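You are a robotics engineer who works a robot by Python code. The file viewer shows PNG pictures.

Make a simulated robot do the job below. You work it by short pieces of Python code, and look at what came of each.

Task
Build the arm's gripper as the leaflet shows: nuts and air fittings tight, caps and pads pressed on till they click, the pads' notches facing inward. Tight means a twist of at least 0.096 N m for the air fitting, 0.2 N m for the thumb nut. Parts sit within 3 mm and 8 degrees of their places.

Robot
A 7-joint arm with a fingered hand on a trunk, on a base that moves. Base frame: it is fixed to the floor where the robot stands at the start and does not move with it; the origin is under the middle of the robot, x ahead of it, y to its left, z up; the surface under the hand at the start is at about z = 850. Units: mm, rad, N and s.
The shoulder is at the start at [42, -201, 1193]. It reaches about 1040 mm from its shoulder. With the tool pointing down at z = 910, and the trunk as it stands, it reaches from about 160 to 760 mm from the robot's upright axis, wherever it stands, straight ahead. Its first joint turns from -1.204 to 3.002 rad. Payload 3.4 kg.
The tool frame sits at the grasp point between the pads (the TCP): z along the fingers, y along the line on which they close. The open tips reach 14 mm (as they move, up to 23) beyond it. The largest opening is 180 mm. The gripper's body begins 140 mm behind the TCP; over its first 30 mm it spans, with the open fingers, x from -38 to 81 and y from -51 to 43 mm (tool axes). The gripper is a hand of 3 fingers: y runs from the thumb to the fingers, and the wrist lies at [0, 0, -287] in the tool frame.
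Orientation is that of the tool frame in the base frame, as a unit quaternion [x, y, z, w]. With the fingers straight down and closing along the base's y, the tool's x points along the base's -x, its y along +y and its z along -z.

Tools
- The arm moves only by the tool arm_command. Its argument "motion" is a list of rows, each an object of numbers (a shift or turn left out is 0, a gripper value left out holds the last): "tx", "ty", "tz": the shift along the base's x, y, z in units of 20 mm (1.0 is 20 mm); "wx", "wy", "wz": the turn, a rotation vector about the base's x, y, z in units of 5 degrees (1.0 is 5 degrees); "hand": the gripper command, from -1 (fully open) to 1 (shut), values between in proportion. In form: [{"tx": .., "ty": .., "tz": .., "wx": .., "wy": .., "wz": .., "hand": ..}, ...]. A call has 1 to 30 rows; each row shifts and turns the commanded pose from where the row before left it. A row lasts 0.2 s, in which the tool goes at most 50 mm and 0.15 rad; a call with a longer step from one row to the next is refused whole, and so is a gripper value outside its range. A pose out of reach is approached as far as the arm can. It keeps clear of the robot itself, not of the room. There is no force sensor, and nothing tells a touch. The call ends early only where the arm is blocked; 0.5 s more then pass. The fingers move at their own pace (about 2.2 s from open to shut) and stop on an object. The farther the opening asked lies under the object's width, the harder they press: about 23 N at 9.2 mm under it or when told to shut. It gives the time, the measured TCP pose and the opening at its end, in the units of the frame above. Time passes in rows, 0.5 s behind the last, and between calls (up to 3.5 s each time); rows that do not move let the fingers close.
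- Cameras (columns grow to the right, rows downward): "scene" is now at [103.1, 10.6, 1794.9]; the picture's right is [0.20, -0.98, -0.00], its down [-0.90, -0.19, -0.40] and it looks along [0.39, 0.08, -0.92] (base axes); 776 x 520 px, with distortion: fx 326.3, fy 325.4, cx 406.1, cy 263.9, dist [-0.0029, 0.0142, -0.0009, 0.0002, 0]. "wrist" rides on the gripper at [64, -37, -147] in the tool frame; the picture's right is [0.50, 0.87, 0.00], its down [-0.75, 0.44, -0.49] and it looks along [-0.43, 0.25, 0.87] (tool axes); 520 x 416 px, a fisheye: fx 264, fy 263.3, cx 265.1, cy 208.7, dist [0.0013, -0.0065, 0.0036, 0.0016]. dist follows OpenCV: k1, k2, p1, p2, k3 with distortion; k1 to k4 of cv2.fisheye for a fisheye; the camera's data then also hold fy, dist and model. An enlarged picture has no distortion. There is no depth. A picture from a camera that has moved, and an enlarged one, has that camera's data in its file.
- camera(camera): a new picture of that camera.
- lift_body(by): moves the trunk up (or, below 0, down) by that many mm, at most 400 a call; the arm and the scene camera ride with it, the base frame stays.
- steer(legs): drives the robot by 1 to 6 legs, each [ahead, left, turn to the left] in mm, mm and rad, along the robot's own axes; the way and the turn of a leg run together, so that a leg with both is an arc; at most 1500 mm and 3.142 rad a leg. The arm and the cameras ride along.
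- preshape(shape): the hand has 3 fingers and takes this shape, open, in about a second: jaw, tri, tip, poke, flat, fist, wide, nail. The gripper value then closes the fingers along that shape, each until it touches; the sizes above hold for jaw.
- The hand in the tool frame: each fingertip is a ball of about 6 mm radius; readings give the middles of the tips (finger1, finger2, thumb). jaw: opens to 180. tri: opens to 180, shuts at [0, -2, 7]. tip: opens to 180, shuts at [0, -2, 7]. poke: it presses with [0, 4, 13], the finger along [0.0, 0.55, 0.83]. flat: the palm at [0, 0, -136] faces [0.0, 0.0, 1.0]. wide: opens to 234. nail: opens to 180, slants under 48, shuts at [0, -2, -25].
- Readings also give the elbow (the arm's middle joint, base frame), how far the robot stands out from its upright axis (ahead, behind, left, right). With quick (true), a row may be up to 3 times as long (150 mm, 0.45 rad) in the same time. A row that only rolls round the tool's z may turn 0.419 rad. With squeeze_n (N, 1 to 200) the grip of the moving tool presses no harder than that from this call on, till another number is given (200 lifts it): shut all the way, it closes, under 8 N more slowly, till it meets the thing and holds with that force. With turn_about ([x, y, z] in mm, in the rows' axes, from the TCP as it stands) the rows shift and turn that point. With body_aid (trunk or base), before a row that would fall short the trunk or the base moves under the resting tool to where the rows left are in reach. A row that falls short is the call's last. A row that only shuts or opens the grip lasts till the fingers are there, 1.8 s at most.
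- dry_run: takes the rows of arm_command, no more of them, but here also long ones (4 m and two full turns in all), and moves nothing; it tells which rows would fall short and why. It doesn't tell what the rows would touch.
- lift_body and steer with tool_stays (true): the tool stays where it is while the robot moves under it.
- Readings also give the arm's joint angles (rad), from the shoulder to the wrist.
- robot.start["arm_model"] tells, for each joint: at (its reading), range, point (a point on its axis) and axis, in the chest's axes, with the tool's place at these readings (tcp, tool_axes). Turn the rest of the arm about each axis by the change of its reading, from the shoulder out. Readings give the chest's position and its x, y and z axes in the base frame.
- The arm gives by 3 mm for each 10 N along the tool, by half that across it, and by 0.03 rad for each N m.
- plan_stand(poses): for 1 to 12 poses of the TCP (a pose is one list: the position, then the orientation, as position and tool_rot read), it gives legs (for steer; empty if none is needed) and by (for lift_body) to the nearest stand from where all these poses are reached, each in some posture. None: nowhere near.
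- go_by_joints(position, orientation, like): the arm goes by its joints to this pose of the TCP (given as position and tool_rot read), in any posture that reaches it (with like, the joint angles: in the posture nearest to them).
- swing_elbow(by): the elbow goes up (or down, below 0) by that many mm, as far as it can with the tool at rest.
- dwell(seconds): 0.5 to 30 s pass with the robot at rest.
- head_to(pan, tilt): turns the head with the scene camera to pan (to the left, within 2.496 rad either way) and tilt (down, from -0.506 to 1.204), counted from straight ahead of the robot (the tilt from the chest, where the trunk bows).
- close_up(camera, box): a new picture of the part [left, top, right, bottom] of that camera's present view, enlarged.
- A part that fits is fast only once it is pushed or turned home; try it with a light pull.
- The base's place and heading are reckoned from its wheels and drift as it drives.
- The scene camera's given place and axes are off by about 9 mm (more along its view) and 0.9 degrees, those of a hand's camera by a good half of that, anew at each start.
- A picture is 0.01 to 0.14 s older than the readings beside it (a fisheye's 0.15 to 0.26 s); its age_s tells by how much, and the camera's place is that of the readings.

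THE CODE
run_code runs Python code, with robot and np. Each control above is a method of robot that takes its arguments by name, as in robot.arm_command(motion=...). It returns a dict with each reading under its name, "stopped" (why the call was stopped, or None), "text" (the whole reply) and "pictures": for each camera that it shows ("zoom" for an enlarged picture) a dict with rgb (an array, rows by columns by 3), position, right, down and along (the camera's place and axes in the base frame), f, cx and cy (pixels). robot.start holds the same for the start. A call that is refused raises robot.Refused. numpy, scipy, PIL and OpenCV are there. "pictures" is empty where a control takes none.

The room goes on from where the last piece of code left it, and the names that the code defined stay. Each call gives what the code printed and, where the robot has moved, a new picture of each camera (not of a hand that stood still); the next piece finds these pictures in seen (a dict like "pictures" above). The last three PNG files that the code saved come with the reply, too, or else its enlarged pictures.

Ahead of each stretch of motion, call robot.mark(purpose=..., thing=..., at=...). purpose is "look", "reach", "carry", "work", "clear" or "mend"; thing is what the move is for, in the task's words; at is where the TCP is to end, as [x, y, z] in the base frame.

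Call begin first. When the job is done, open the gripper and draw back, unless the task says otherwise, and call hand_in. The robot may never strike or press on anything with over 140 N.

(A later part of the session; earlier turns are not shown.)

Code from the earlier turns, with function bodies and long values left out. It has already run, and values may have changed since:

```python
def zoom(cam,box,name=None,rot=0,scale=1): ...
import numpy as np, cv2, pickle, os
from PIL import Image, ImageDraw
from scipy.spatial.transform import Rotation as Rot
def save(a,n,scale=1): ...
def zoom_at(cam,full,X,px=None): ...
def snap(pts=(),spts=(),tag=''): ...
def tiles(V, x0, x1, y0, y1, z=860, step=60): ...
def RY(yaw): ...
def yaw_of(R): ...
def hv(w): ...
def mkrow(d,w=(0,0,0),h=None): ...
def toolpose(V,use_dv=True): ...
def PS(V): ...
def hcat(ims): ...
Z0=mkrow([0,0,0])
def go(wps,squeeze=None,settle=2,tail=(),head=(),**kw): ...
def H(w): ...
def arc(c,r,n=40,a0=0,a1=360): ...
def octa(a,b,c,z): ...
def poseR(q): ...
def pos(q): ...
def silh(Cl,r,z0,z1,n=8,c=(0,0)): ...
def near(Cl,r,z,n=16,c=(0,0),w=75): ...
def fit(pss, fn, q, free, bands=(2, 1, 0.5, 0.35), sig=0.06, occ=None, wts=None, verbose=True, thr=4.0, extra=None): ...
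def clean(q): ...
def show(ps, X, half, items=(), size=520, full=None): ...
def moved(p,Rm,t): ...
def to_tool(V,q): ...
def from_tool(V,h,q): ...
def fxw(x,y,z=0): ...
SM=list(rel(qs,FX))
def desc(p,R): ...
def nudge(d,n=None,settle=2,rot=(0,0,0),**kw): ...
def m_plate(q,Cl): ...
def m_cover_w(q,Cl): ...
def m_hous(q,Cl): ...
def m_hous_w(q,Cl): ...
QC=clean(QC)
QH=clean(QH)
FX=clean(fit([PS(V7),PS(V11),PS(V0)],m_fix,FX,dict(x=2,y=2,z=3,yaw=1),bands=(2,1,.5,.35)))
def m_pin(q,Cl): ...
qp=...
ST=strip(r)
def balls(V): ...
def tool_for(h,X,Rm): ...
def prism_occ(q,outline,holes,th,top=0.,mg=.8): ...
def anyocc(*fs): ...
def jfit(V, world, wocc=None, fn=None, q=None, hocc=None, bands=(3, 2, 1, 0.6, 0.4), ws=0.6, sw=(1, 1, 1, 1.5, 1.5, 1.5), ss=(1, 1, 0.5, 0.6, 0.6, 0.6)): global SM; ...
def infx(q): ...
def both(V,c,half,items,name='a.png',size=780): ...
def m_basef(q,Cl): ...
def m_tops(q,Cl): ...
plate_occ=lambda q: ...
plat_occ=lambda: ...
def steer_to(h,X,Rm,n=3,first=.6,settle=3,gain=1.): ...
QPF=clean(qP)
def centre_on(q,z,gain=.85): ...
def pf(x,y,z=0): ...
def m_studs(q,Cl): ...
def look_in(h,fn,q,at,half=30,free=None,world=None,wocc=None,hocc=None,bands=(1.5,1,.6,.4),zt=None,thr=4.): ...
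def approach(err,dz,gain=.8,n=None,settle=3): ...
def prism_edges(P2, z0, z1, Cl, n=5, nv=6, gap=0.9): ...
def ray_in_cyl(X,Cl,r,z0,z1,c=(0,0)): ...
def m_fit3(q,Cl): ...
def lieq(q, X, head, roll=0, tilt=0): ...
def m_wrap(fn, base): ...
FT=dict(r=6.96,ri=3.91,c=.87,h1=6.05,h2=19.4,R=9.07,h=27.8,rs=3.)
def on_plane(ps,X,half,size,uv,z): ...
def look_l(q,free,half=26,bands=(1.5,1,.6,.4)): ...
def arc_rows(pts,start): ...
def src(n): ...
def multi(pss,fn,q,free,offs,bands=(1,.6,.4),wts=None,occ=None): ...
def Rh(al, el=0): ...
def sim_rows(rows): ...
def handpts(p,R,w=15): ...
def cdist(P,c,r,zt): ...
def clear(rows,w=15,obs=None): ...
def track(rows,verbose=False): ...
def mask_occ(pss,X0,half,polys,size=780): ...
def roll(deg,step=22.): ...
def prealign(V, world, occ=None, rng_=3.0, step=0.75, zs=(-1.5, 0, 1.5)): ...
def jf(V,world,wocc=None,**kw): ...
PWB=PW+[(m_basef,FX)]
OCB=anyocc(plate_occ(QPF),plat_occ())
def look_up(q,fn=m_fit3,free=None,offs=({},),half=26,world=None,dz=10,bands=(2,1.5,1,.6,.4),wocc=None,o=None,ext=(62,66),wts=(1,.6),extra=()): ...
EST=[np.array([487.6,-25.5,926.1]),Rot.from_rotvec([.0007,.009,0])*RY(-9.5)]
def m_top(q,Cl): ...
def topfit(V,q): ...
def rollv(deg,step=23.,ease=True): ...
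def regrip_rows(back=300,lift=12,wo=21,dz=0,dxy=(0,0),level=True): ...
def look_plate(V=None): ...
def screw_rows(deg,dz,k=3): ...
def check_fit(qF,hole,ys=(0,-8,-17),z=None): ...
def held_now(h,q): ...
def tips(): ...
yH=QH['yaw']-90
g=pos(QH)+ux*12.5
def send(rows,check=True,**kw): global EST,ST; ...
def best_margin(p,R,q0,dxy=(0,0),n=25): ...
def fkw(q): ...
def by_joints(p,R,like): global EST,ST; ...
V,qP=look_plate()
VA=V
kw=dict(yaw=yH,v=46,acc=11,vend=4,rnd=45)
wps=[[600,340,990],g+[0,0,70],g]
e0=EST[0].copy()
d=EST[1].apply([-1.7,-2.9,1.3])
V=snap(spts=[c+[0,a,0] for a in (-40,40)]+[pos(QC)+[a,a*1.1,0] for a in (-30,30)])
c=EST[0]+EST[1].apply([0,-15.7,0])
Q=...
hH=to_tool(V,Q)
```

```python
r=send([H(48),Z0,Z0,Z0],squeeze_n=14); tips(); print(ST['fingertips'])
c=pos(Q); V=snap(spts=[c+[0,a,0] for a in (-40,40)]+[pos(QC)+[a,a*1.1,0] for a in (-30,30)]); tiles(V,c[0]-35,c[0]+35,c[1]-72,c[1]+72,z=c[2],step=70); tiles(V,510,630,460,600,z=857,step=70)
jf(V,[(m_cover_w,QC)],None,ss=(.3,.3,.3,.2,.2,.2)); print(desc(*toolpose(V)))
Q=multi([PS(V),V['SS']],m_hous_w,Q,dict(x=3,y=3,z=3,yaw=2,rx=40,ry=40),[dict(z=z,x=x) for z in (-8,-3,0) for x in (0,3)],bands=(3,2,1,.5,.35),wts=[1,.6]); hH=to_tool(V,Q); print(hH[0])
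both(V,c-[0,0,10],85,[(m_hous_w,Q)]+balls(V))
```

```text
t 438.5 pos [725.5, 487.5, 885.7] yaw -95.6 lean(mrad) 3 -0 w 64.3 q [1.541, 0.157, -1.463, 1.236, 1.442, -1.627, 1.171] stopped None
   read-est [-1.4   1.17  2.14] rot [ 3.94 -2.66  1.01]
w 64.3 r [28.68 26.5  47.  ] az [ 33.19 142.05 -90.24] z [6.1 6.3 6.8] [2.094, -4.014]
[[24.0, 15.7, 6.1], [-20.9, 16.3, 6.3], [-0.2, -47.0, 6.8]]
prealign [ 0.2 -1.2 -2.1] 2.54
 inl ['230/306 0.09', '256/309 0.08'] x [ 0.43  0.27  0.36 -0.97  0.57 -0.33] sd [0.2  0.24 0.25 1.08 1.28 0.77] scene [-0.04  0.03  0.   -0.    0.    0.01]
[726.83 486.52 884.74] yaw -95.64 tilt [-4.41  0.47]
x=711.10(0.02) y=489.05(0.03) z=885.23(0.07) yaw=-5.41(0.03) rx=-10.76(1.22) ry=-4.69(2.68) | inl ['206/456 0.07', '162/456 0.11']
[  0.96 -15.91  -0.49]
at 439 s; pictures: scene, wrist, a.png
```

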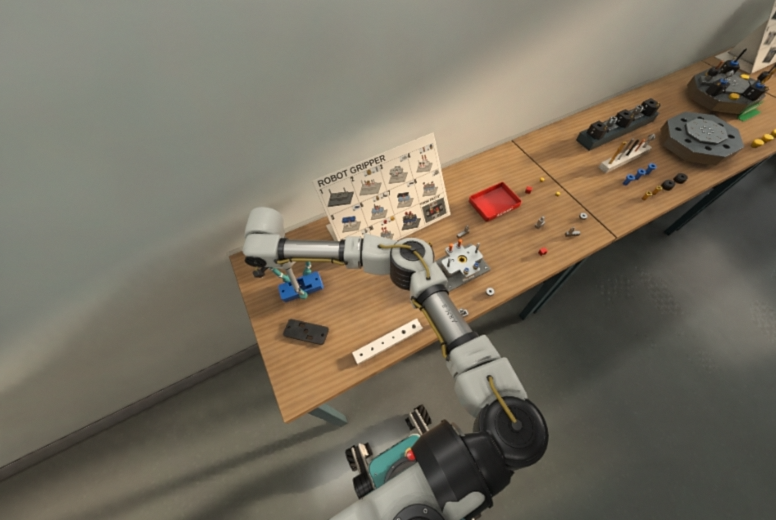

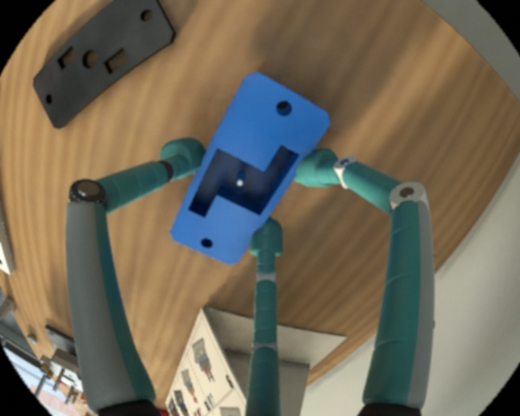

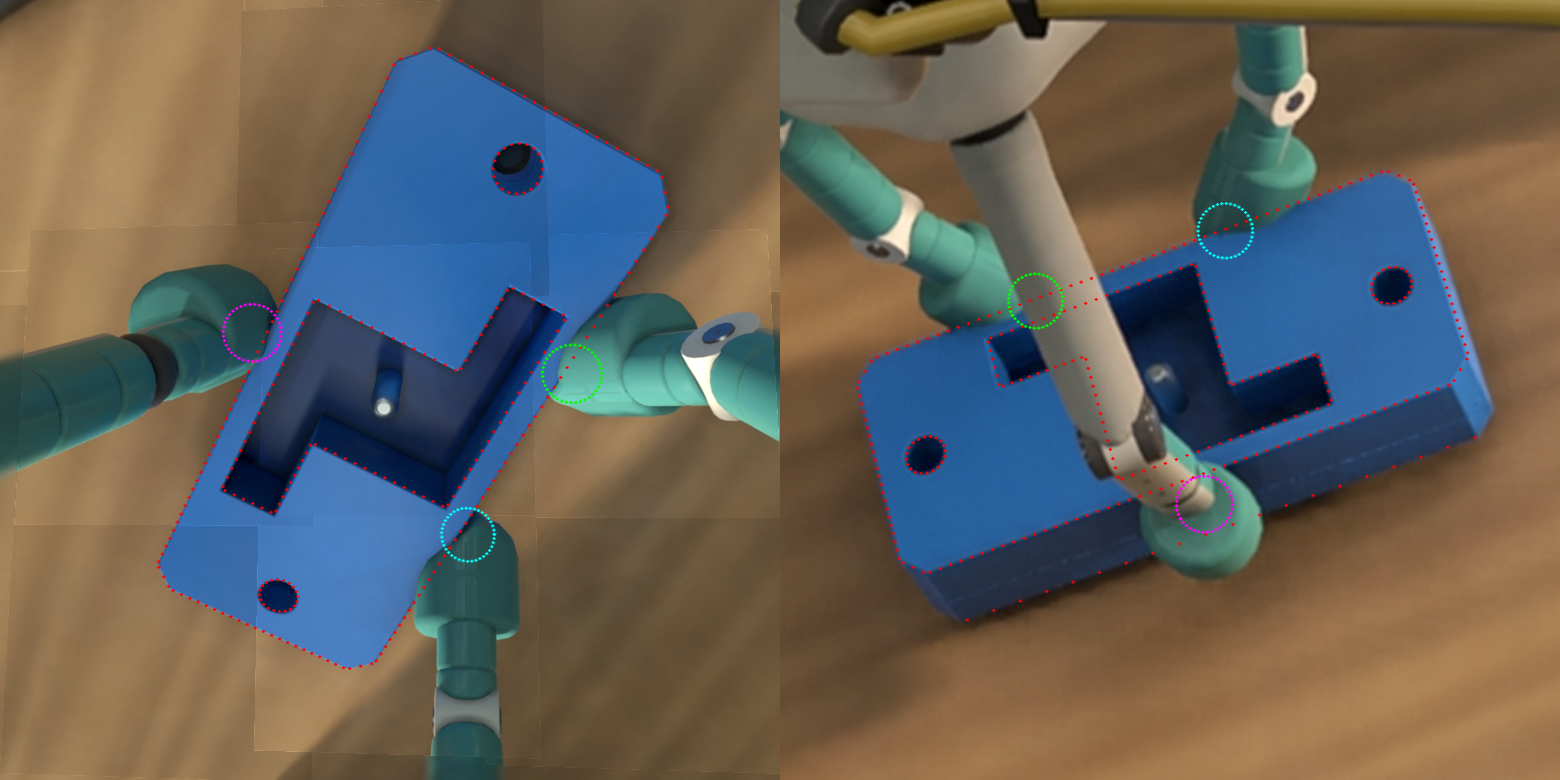

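```python
Rf=poseR(FX); g,Rg=tool_for(hH,fxw(0,0,62+25.4+8),Rf); print(g,desc(g,Rg.as_matrix()))
r=go([EST[0]+[-10,-10,75],[590,300,1005],g+[0,10,22],g],yaw=yaw_of(Rg),v=40,acc=8,vend=3,rnd=50,settle=3,squeeze=14); tips(); print(ST['fingertips'])
hous_occ=lambda q:prism_occ(q,octa(28,65.2,5,0),[(0,54,4.45),(0,-54,4.45)],25.4)
def look_held(h,fn,Q,hocc,world,wocc,half=90,offs=({},),free=None,zt=None,ext=(35,72)):
    c=EST[0]+EST[1].apply(h[0])
    V=snap(spts=[c,c+[0,45,0],c-[0,45,0],fxw(0,0,0),fxw(0,50,0),fxw(0,-50,0),fxw(-45,30,-20),fxw(-45,-50,-20)]); tiles(V,c[0]-ext[0],c[0]+ext[0],c[1]-ext[1],c[1]+ext[1],z=c[2],step=70); tiles(V,*(fxw(-62,-85)[0],fxw(62,85)[0],fxw(-60,-85)[1],fxw(60,85)[1]),z=880,step=70)
    q=multi([PS(V)],fn,from_tool(V,h,Q),free or dict(x=2,y=2,z=2,yaw=1.5,rx=30,ry=30),offs,bands=(3,2,1,.5,.35)); h2=to_tool(V,q); print('in tool',h2[0],'moved in grip',h2[0]-h[0],Rot.from_matrix(h2[1]@h[1].T).as_rotvec()*1e3)
    e0=EST[0].copy(); prealign(V,world,anyocc(wocc,hocc(q))); q=from_tool(V,h2,q); q=jfit(V,world,wocc,fn,q,hocc,bands=(1.5,1,.6,.4)); print('tool',desc(*toolpose(V)),'vs est',EST[0]-e0); infx(q)
    both(V,pos(q)-[0,0,15],half,[(fn,q)]+list(world)); return V,h2,clean(q)
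V,hH,Q=look_held(hH,m_hous_w,Q,hous_occ,PWB,OCB,offs=[dict(x=x,z=z) for x in (0,-3) for z in (0,-2)])
```

```text
[550.54  -7.58 989.91] [550.54  -7.58 989.91] yaw -89.91 tilt [5.81 5.77]
t 443.4 pos [550.3, -7.3, 990.3] yaw -90.1 lean(mrad) 4 7 w 64.5 q [1.599, 1.328, -1.3, 1.918, 1.637, -1.787, 0.599] stopped None
   read-est [-0.24  0.28  0.39] rot [ 7.07 -4.23 -2.94]
w 64.5 r [28.86 26.5  47.  ] az [ 31.54 142.05 -90.24] z [5.9 6.3 6.8] [2.443, -3.491]
[[24.6, 15.1, 5.9], [-20.9, 16.3, 6.3], [-0.2, -47.0, 6.8]]
x=532.92(0.03) y=-7.15(0.04) z=991.40(0.09) yaw=0.41(0.03) rx=-0.64(1.43) ry=-14.23(3.34) | inl ['227/456 0.09']
in tool [  1.12 -15.98  -0.16] moved in grip [ 0.16 -0.07  0.33] [-4.53  1.19 -6.13]
prealign [1.6  0.55 0.7 ] 1.95
 inl ['79/116 0.10', '159/283 0.10', '183/243 0.10'] x [-0.25 -0.41 -1.04  0.86  0.42  1.75] sd [0.24 0.22 0.15 0.87 0.98 0.87] scene [ 0.11 -0.16  0.2  -0.04  0.03 -0.03]
tool [550.3   -7.99 990.88] yaw -90.07 tilt [ 4.83 -3.49] vs est [-0.24 -0.41  0.97]
in fixture [-0.3  -0.2  95.89] rot mrad [  0.22 -13.8    3.39]
at 443 s; pictures: scene, wrist, a.png
```

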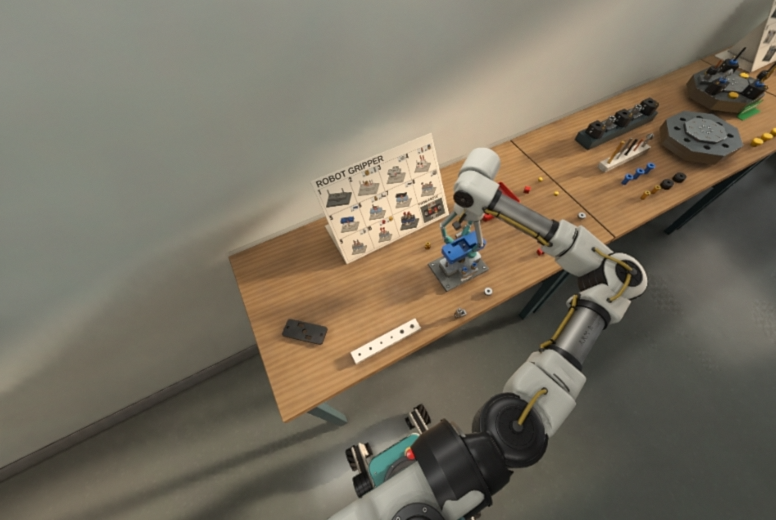

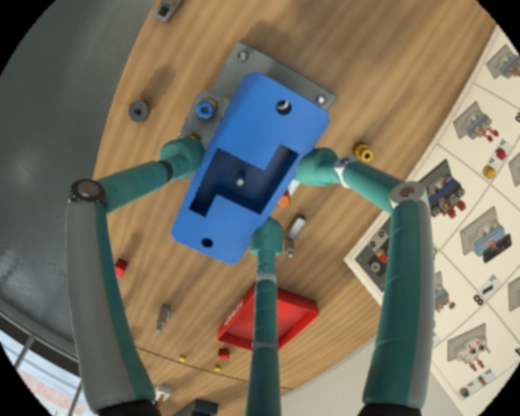

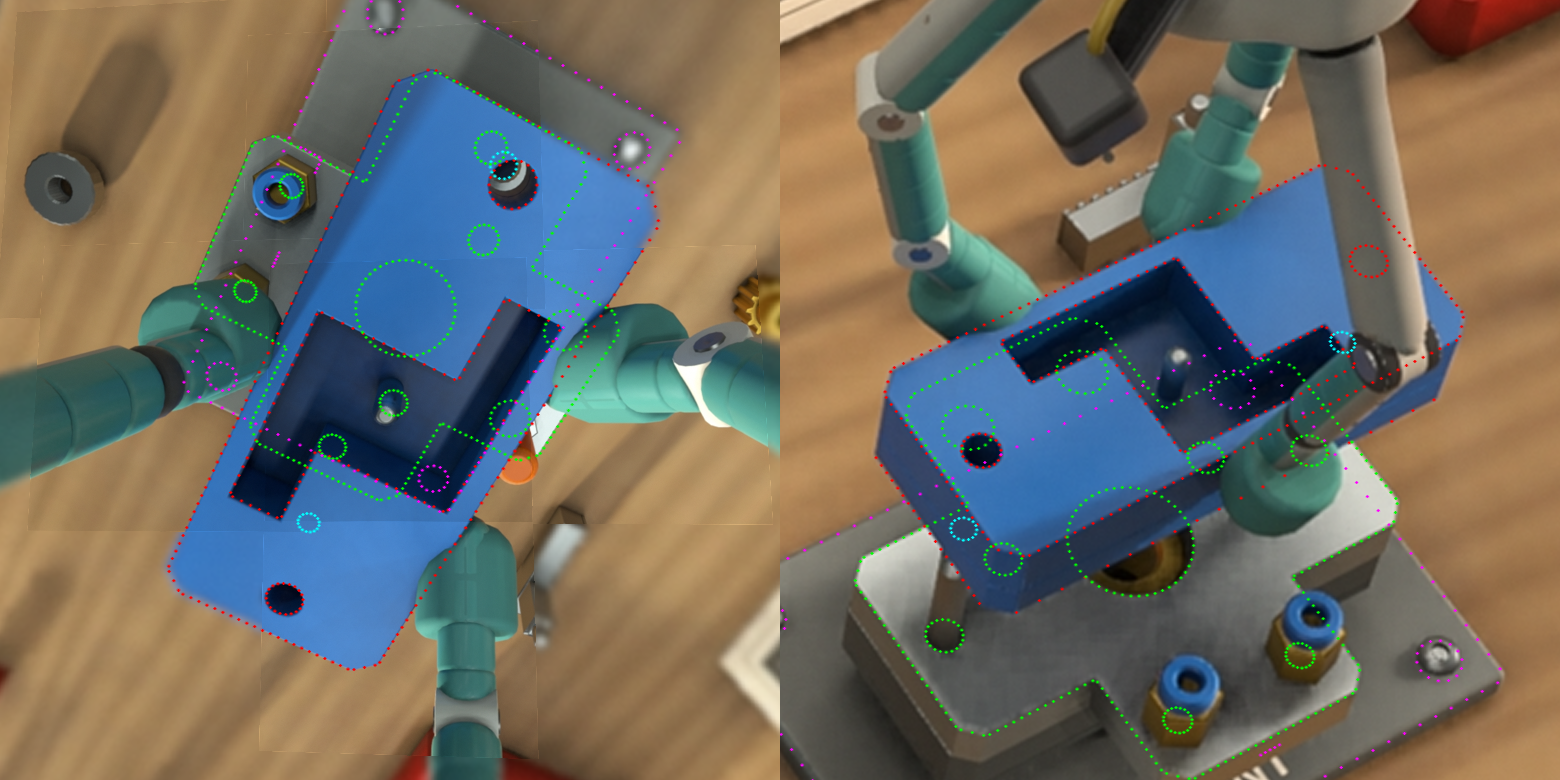

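```python
r=steer_to(hH,fxw(0,0,62+25.4+2),Rf,n=3,gain=.7)
V,hH,Q=look_held(hH,m_hous_w,Q,hous_occ,PWB,OCB)
print('bottom',(pos(Q)-poseR(Q)[:,2]*25.4-pos(FX))@Rf)
```

```text
t 444.7 pos [550.0, -7.5, 985.1] yaw -90.1 lean(mrad) -8 3 w 64.5 q [1.59, 1.321, -1.306, 1.908, 1.632, -1.787, 0.595] stopped None
   read-est [-0.51  0.38  0.94] rot [-1.84  2.31  2.16]
x=535.18(0.03) y=-6.89(0.03) z=985.30(0.09) yaw=0.53(0.03) rx=-3.96(1.41) ry=-4.10(3.26) | inl ['224/456 0.09']
in tool [  1.13 -15.97  -0.16] moved in grip [0.01 0.01 0.  ] [ 0.06 -0.02 -0.01]
prealign [ 0.2 -0.5  0. ] 2.05
 inl ['82/125 0.09', '170/283 0.10', '193/245 0.11'] x [ 0.02 -0.24 -0.18  1.32  0.32  0.97] sd [0.23 0.21 0.15 0.87 0.96 0.78] scene [-0.06  0.08  0.05 -0.09 -0.06 -0.07]
tool [551.38  -8.53 984.75] yaw -89.99 tilt [1.96 6.47] vs est [ 0.88 -0.65  0.59]
in fixture [ 0.78 -0.77 89.93] rot mrad [-2.65 -3.78  4.86]
bottom [ 0.88 -0.84 64.53]
at 445 s; pictures: scene, wrist, a.png
```

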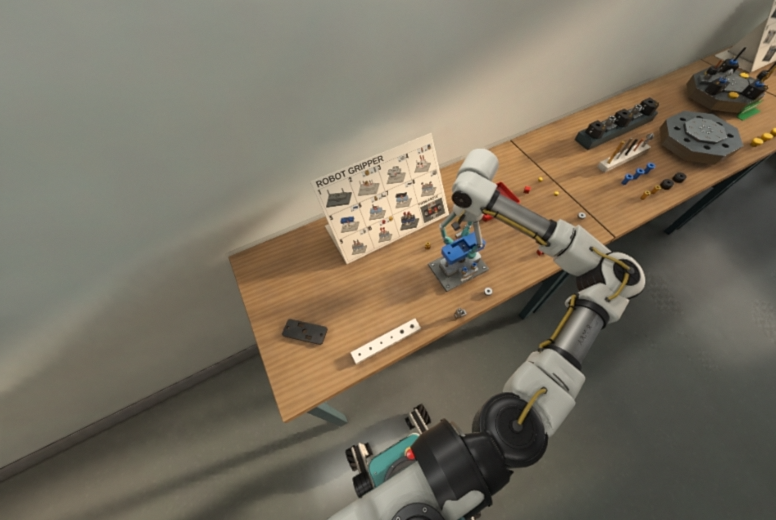

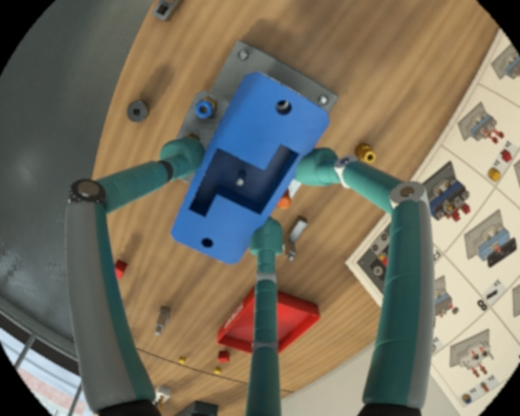

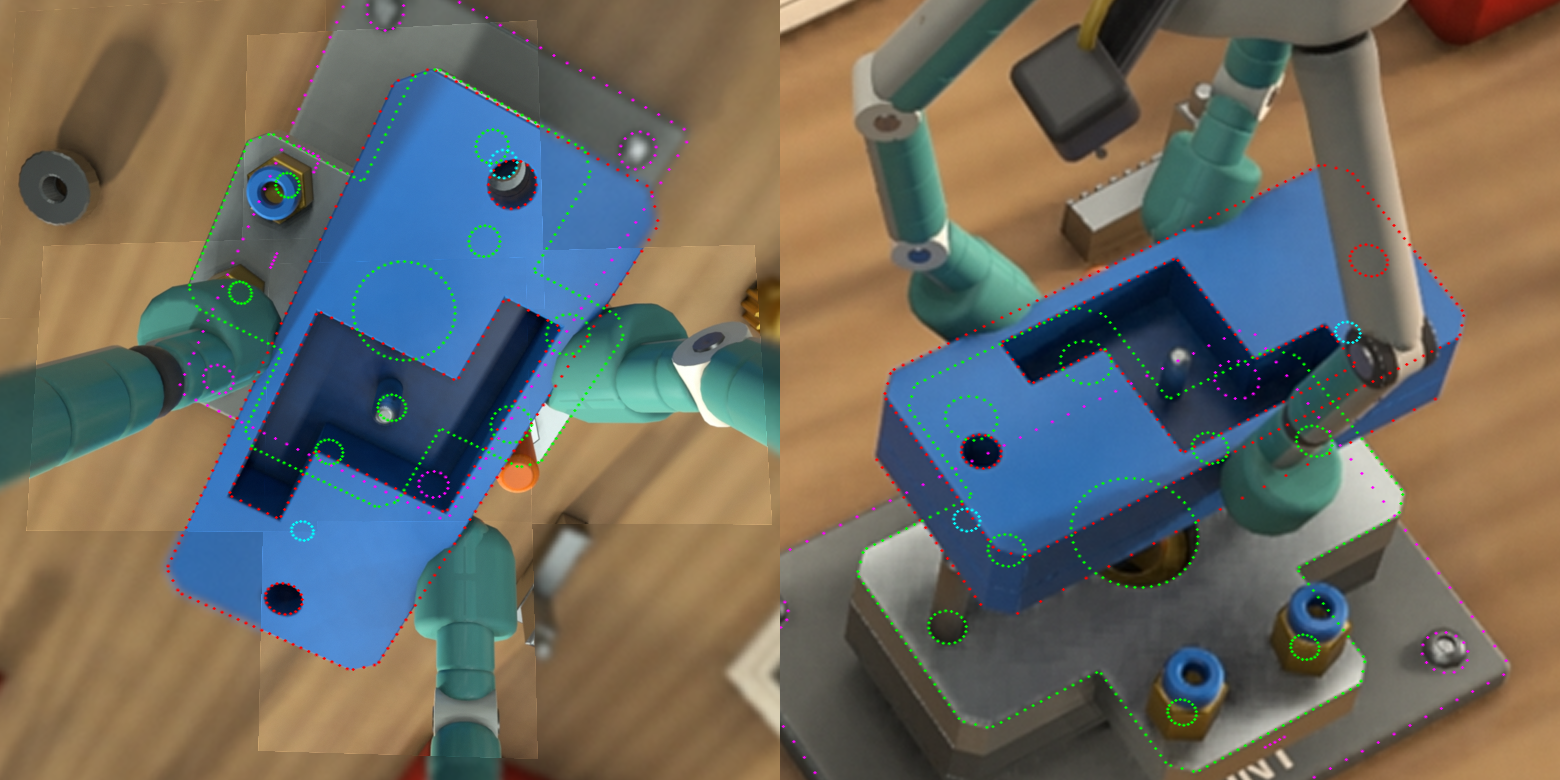

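```python
r=send([mkrow([-.75,.72,-.6],[0,0,-.003]),mkrow([0,0,-1.2]),mkrow([0,0,-2.5]),mkrow([0,0,-4])]+[Z0]*3); tips()
V,hH,Q=look_held(hH,m_hous_w,Q,hous_occ,PWB,OCB)
print('bottom',(pos(Q)-poseR(Q)[:,2]*25.4-pos(FX))@Rf)
```

```text
t 446.2 pos [549.8, -8.0, 976.2] yaw -90.1 lean(mrad) -8 3 w 64.2 q [1.576, 1.328, -1.311, 1.918, 1.623, -1.768, 0.597] stopped None
   read-est [-0.83 -0.19 -0.25] rot [0.86 2.01 1.32]
w 64.2 r [28.86 26.5  47.  ] az [ 31.54 142.05 -90.24] z [5.9 6.3 6.8] [2.269, -3.491]
x=533.52(0.03) y=-6.35(0.04) z=977.02(0.10) yaw=0.40(0.03) rx=0.14(1.40) ry=-5.05(3.31) | inl ['220/456 0.08']
in tool [  1.16 -15.83  -0.19] moved in grip [ 0.03  0.14 -0.03] [-1.4   2.62  1.67]
prealign [ 0.9  -0.15  0.7 ] 1.98
 inl ['104/132 0.09', '152/265 0.09', '194/247 0.10'] x [-0.15 -0.57 -0.66  1.4   0.58  1.48] sd [0.22 0.19 0.14 0.78 0.89 0.67] scene [-0.   -0.05  0.11 -0.06 -0.04 -0.08]
tool [550.11  -7.99 976.65] yaw -89.99 tilt [3.54 7.19] vs est [-0.52 -0.17  0.2 ]
in fixture [-0.35 -0.18 81.87] rot mrad [ 1.53 -4.47  3.11]
bottom [-0.24 -0.14 56.47]
at 446 s; pictures: scene, wrist, a.png
```

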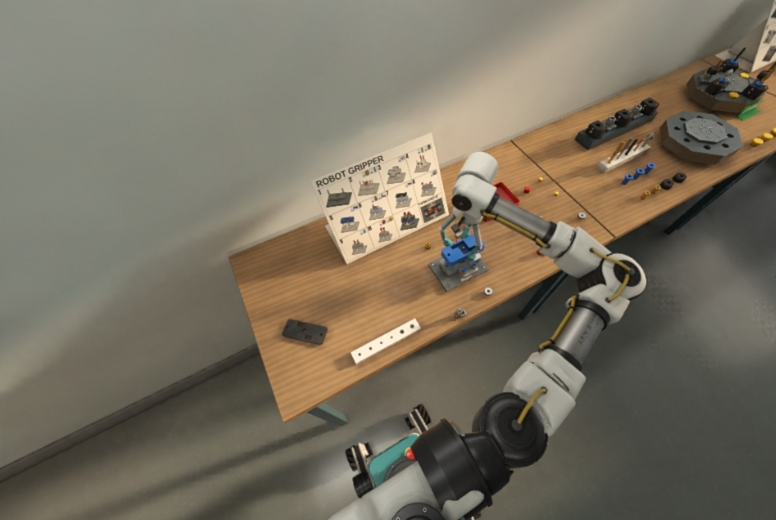

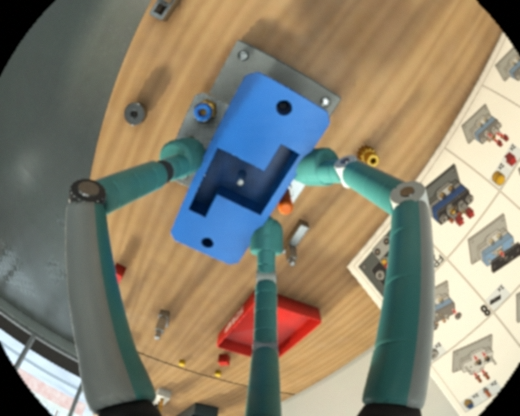

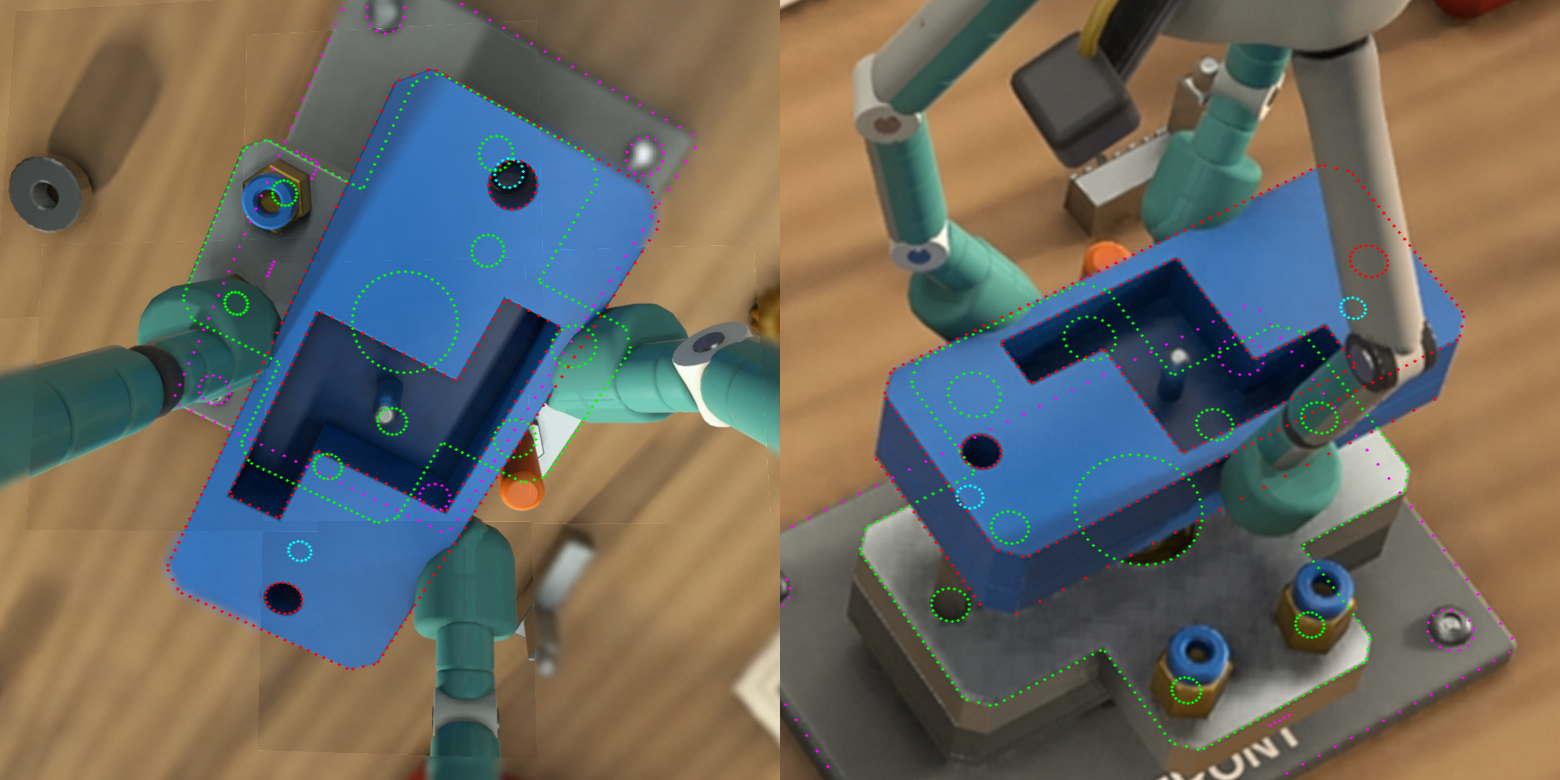

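```python
r=nudge([.2,.1,-43.4],n=1,settle=0) if 0 else send([mkrow([.1,.05,-z]) for z in (4,8,9,8,6,4,2.6,1.8)]+[Z0]*3); tips()
V,hH,Q=look_held(hH,m_hous_w,Q,hous_occ,PWB,OCB)
print('bottom',(pos(Q)-poseR(Q)[:,2]*25.4-pos(FX))@Rf)
```

```text
t 448.5 pos [549.9, -5.5, 934.5] yaw -90.0 lean(mrad) -8 3 w 64.4 q [1.499, 1.335, -1.339, 1.929, 1.574, -1.682, 0.595] stopped None
   read-est [-1.01  2.09  1.25] rot [-0.72  1.3  -0.21]
w 64.4 r [28.86 26.5  47.  ] az [ 31.54 142.05 -90.24] z [5.9 6.3 6.8] [2.269, -3.491]
x=534.73(0.03) y=-5.64(0.05) z=935.23(0.10) yaw=0.36(0.03) rx=-2.75(1.43) ry=-2.30(3.37) | inl ['203/456 0.09']
in tool [  0.93 -15.91  -0.21] moved in grip [-0.23 -0.08 -0.02] [ 1.3  -1.11  0.79]
prealign [-0.15 -0.5  -0.7 ] 2.02
 inl ['134/187 0.09', '50/213 0.12', '170/243 0.09'] x [-0.18 -0.15  0.26  2.16 -0.66 -1.1 ] sd [0.17 0.21 0.09 0.89 0.74 0.59] scene [-0.4   0.27 -0.03 -0.02 -0.05 -0.04]
tool [550.33  -6.95 934.32] yaw -90.13 tilt [2.56 7.39] vs est [-0.57  0.63  1.07]
in fixture [-0.19  0.66 39.56] rot mrad [-0.59 -2.95 -0.22]
bottom [-0.12  0.64 14.16]
at 449 s; pictures: scene, wrist, a.png
```

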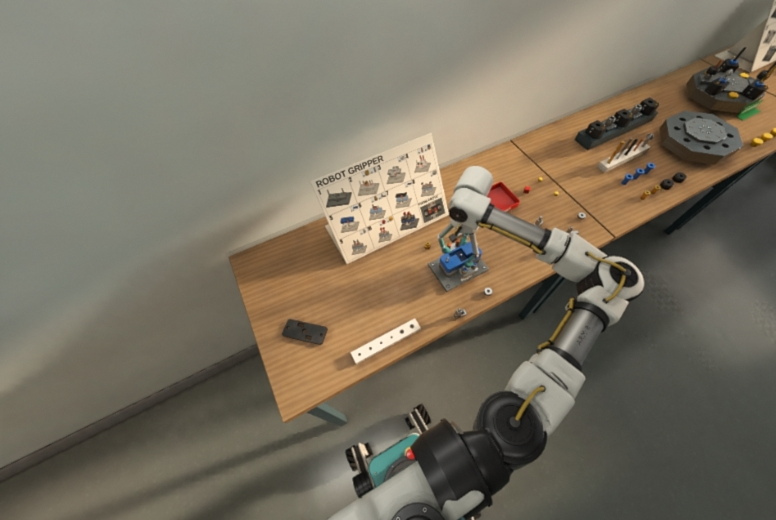

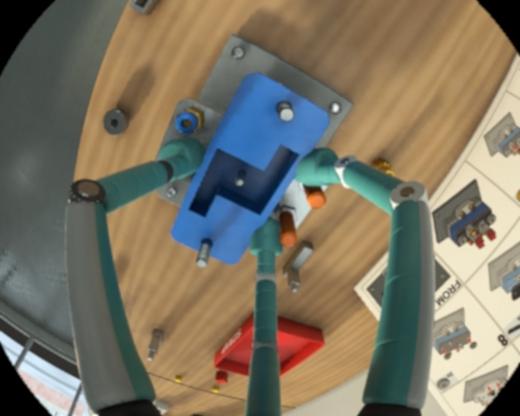

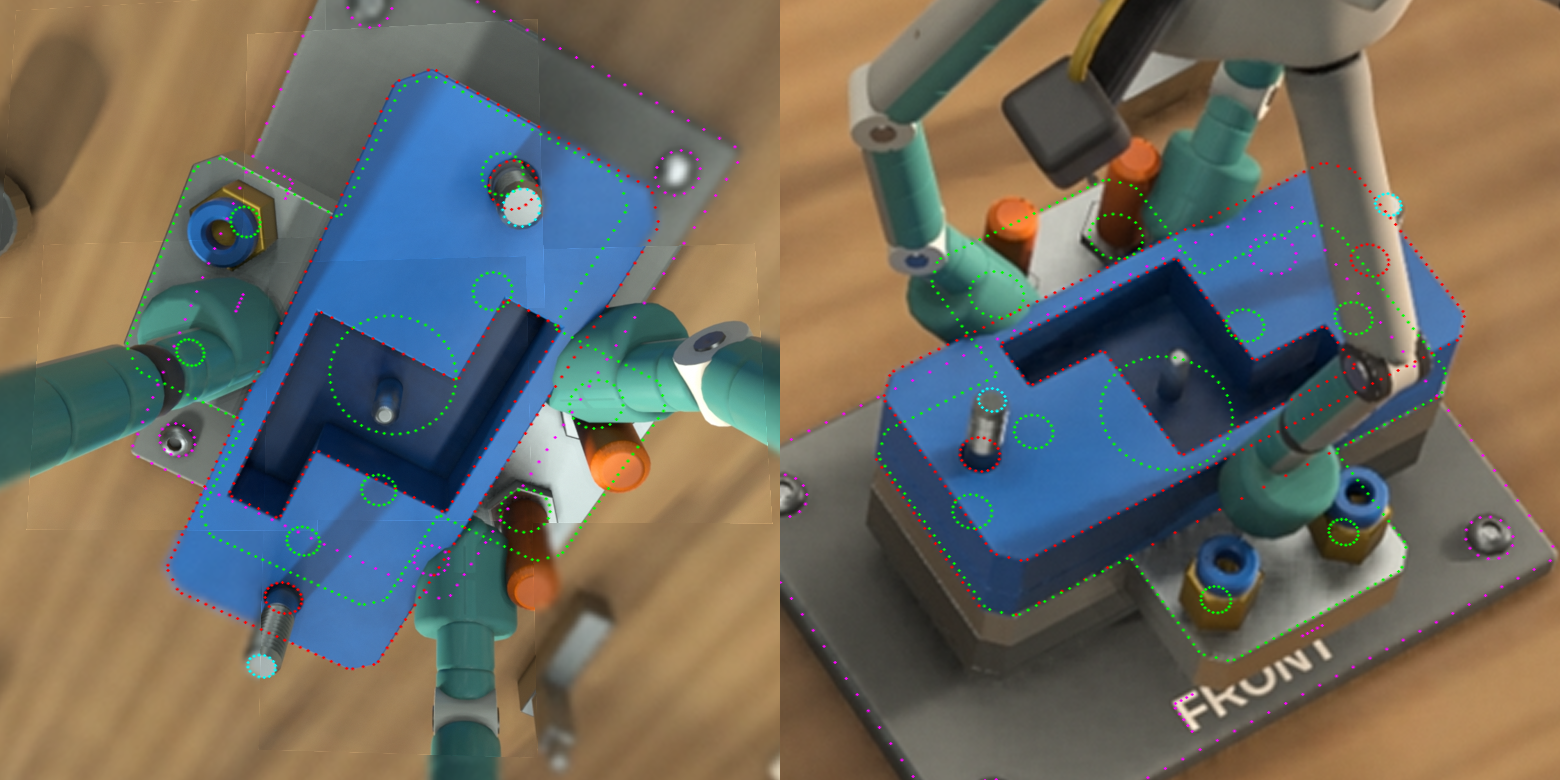

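```python
w=V['w']; sfull=V['s']
Image.fromarray(w['rgb']).resize((1040,832)).save('c.png')
zs=[zoom('wrist',[x,y,x+86,y+86]) for x,y in ((355,255),(420,170),(425,235),(434,300),(434,90))]
save(np.vstack([np.hstack([cv2.resize(z['rgb'],(520,520)) for z in zs[:3]]),np.hstack([cv2.resize(z['rgb'],(520,520)) for z in zs[3:]]+[np.zeros((520,520,3),np.uint8)])]),'b.png')
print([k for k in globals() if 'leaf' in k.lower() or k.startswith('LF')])
save(hcat([show(PS(VA),[655,43,868],25,[],520),show(PS(VA),[645,-88,868],40,[],520),show(PS(VA),[388,82,875],36,[],520)]),'a.png')
```

```text
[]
at 449 s; pictures: c.png, b.png, a.png
```

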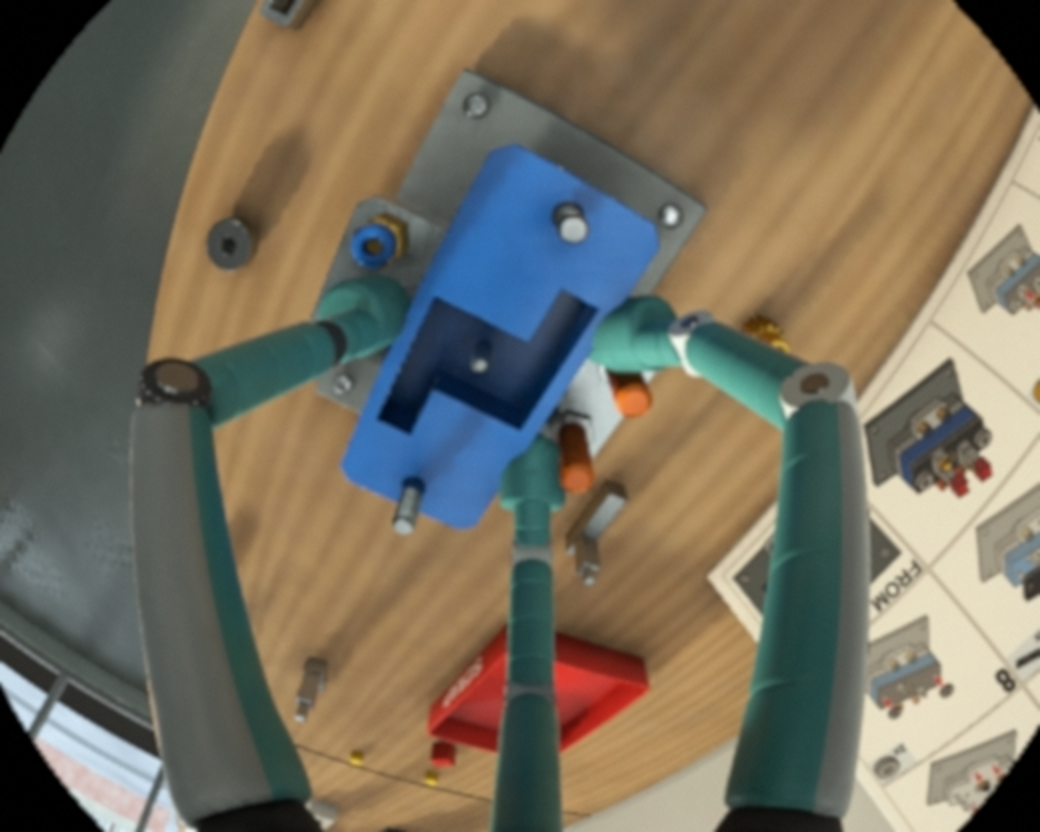

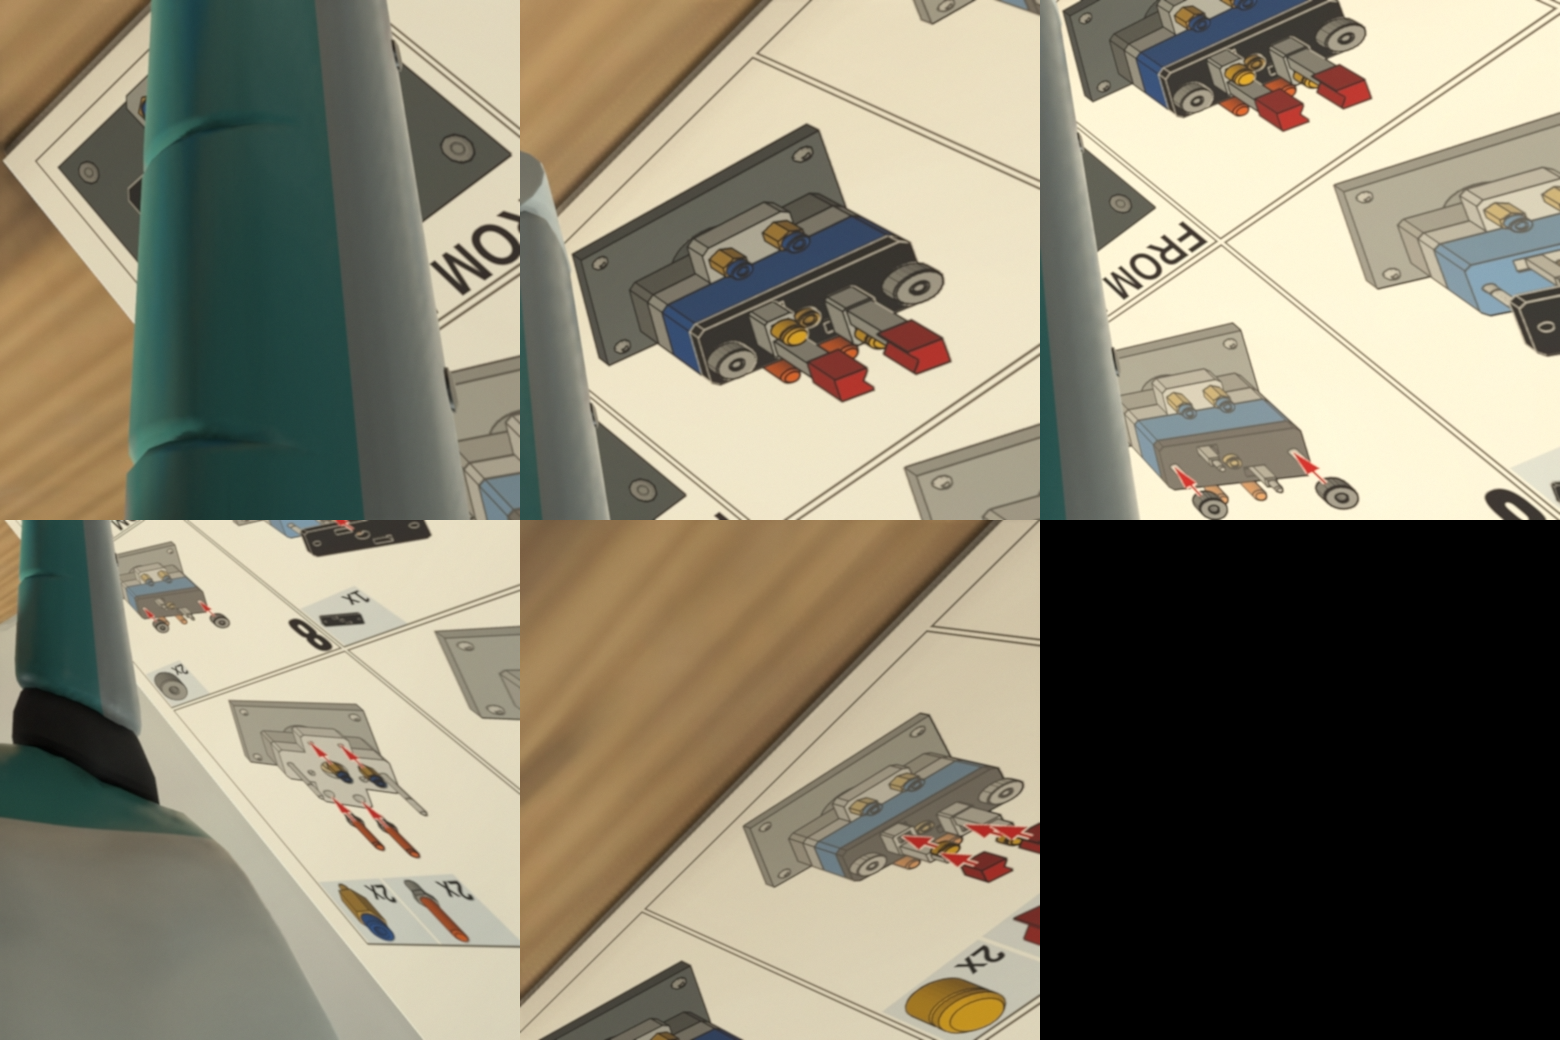

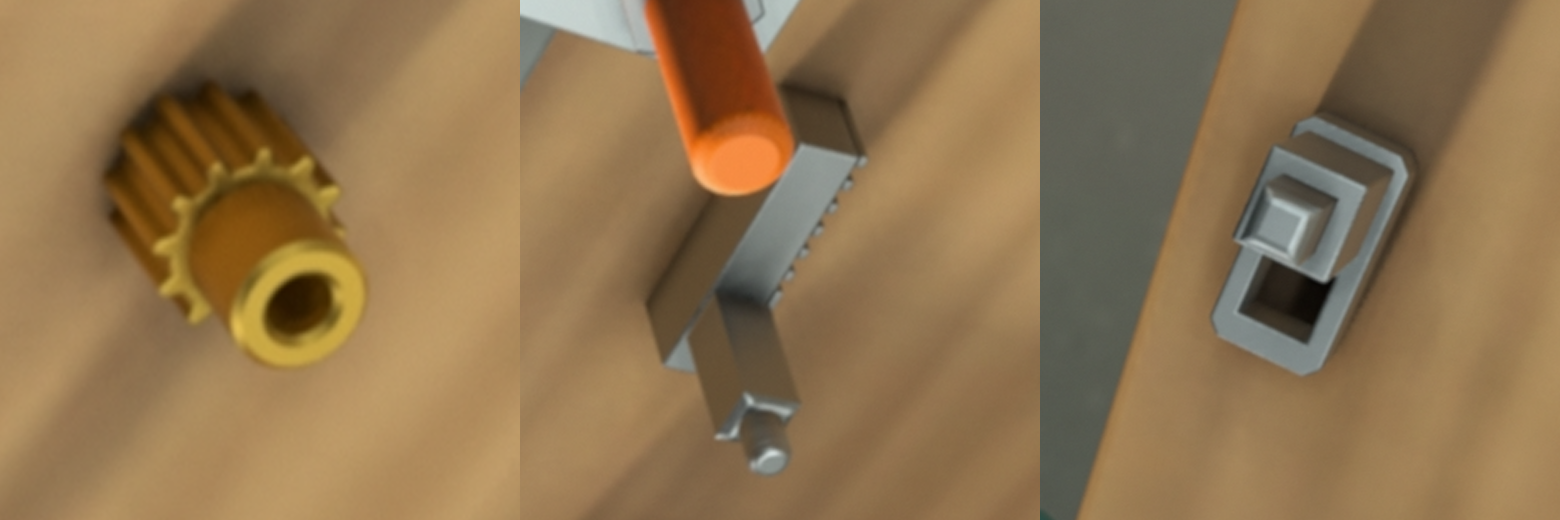

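```python
for X in (pos(Q),pos(Q)-[0,0,15]): V['wz'].append(zoom_at('wrist',V['w'],X))
def m_hpin(q,Cl): return np.vstack([arc((0,0,q['zt']),q['rt'],14),silh(Cl,q['rp'],q['zf']+1,q['zt']-2,8),near(Cl,q['rp'],q['zf'],10)])
qq={**Q,'zt':-2.,'rt':2.,'rp':3.,'zf':-16.}
qq=multi([PS(V),V['SS']],m_hpin,qq,dict(zt=2,rt=.5,rp=.3,zf=2),[dict(zt=a,zf=b) for a in (-2,0,2) for b in (-2,0,2)],wts=[1,.6])
both(V,pos(Q)-[0,0,8],26,[(m_hpin,qq),(m_hous,Q)])
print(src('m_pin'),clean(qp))
```

```text
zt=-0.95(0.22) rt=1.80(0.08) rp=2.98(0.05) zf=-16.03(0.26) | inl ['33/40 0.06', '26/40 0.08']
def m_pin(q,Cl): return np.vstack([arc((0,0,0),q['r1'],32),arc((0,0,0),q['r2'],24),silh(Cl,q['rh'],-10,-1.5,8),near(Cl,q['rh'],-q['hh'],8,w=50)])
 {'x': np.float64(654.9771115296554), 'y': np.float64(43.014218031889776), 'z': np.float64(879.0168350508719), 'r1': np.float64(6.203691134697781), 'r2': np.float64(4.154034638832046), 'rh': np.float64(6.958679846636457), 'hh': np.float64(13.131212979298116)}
at 449 s; pictures: a.png
```

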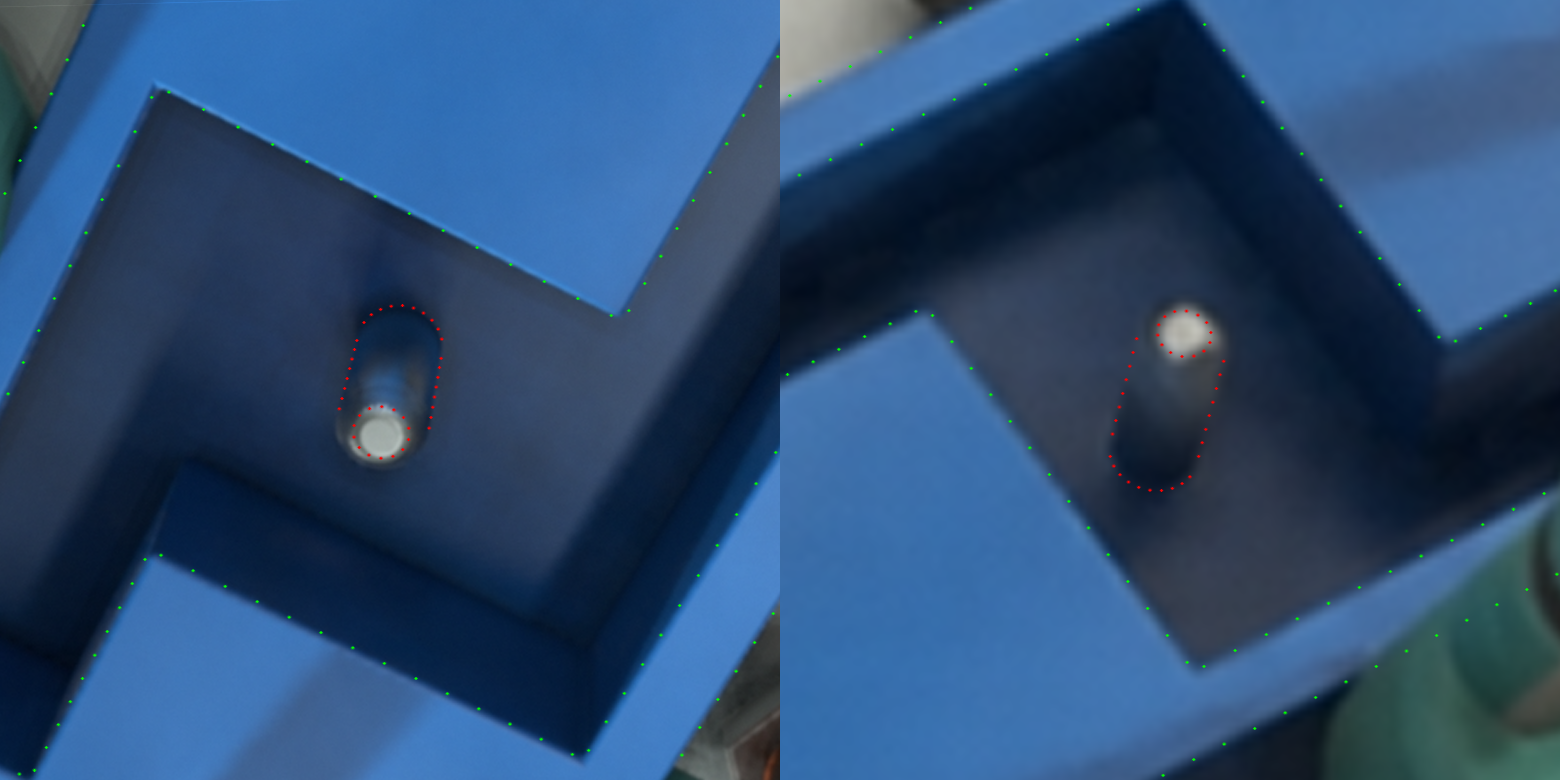

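```python
robot.mark(purpose='clear',thing='blue housing',at=list(map(float,EST[0]+[0,0,50])))
r=send([mkrow([0,-.4,-.6]),H(94),Z0,mkrow([0,0,4]),mkrow([0,0,12])],squeeze_n=14); tips()
g=np.r_[pos(qp)[:2],881.6]
robot.mark(purpose='reach',thing='pinion',at=list(map(float,g)))
r=go([EST[0]+[0,0,42],g+[-5,0,100],g],yaw=-90,v=36,acc=10,vend=4,width=28,hat=.22,rnd=35,settle=3,vstart=14); tips()
QHF={**clean(Q),'z':934.4,'rx':0,'ry':0}
c=pos(QHF); V=snap(spts=[c+[0,a,0] for a in (-40,40)]+[fxw(-45,30,-20),fxw(-45,-50,-20),pos(qp)]); tiles(V,c[0]-62,c[0]+62,c[1]-85,c[1]+85,z=900,step=70)
for X in (pos(qp),pos(qp)-[0,0,15],[645,-88,860],[645,-65,860],[645,-110,870],[645,-105,895]): V['wz'].append(zoom_at('wrist',V['w'],X))
HW=[(m_hous_w,QHF),(m_tops,FX),(m_basef,FX)]; OCH=lambda:anyocc(hous_occ(QHF),plate_occ(QPF),plat_occ())
jf(V,[(m_tops,FX),(m_basef,FX),(m_hous_w,QHF)],OCH()); print(desc(*toolpose(V)))
qh=fit([PS(V),V['SS']],m_hous_w,QHF,dict(x=1,y=1,z=1,yaw=1,rx=10,ry=10),wts=[1,.6],bands=(1,.6,.4))
qp=fit([PS(V)],m_pin,clean(qp),dict(x=2,y=2,z=.2)); print(to_tool(V,qp)[0])
both(V,pos(qp)-[0,0,10],26,[(m_pin,qp)]); both(V,pos(QHF),85,[(m_hous_w,qh)],name='b.png')
```

```text
t 450.8 pos [549.3, -5.8, 948.8] yaw -90.1 lean(mrad) -8 3 w 93.7 q [1.625, 1.34, -1.422, 1.93, 1.613, -1.702, 0.597] stopped None
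   read-est [-1.03  1.55 -0.92] rot [0.28 1.09 0.94]
w 93.7 r [53.   52.91 54.2 ] az [ 30.   149.31 -90.  ] z [7.  6.9 7.2] [2.269, -3.491]
t 453.5 pos [653.7, 44.2, 879.0] yaw -90.1 lean(mrad) -6 3 w 27.3 q [1.501, 1.045, -1.438, 1.632, 1.497, -1.588, 0.585] stopped None
   read-est [-1.28  1.19 -2.6 ] rot [ 2.83  5.65 -1.41]
w 27.3 r [20.44 20.1  19.5 ] az [ 30.58 151.14 -90.29] z [6.6 7.6 6.7] [2.443, -3.491]
prealign [ 0.55 -1.9   0.7 ] 2.88
 inl ['359/393 0.08', '265/439 0.10'] x [ 0.46  0.19  0.39  0.63  0.31 -1.25] sd [0.11 0.09 0.1  0.57 0.65 0.57] scene [-0.15  0.11  0.02 -0.02  0.01 -0.04]
[655.22  42.31 879.  ] yaw -90.14 tilt [0.06 2.31]
x=534.43(0.03) y=-5.99(0.04) z=934.40(0.03) yaw=0.30(0.04) rx=-0.68(0.61) ry=-1.63(1.02) | inl ['304/456 0.08', '243/456 0.10']
x=654.86(0.06) y=42.84(0.09) z=878.98(0.19) | inl ['74/80 0.04']
[ 0.53 -0.36  0.03]
at 454 s; pictures: scene, wrist, a.png, b.png
```

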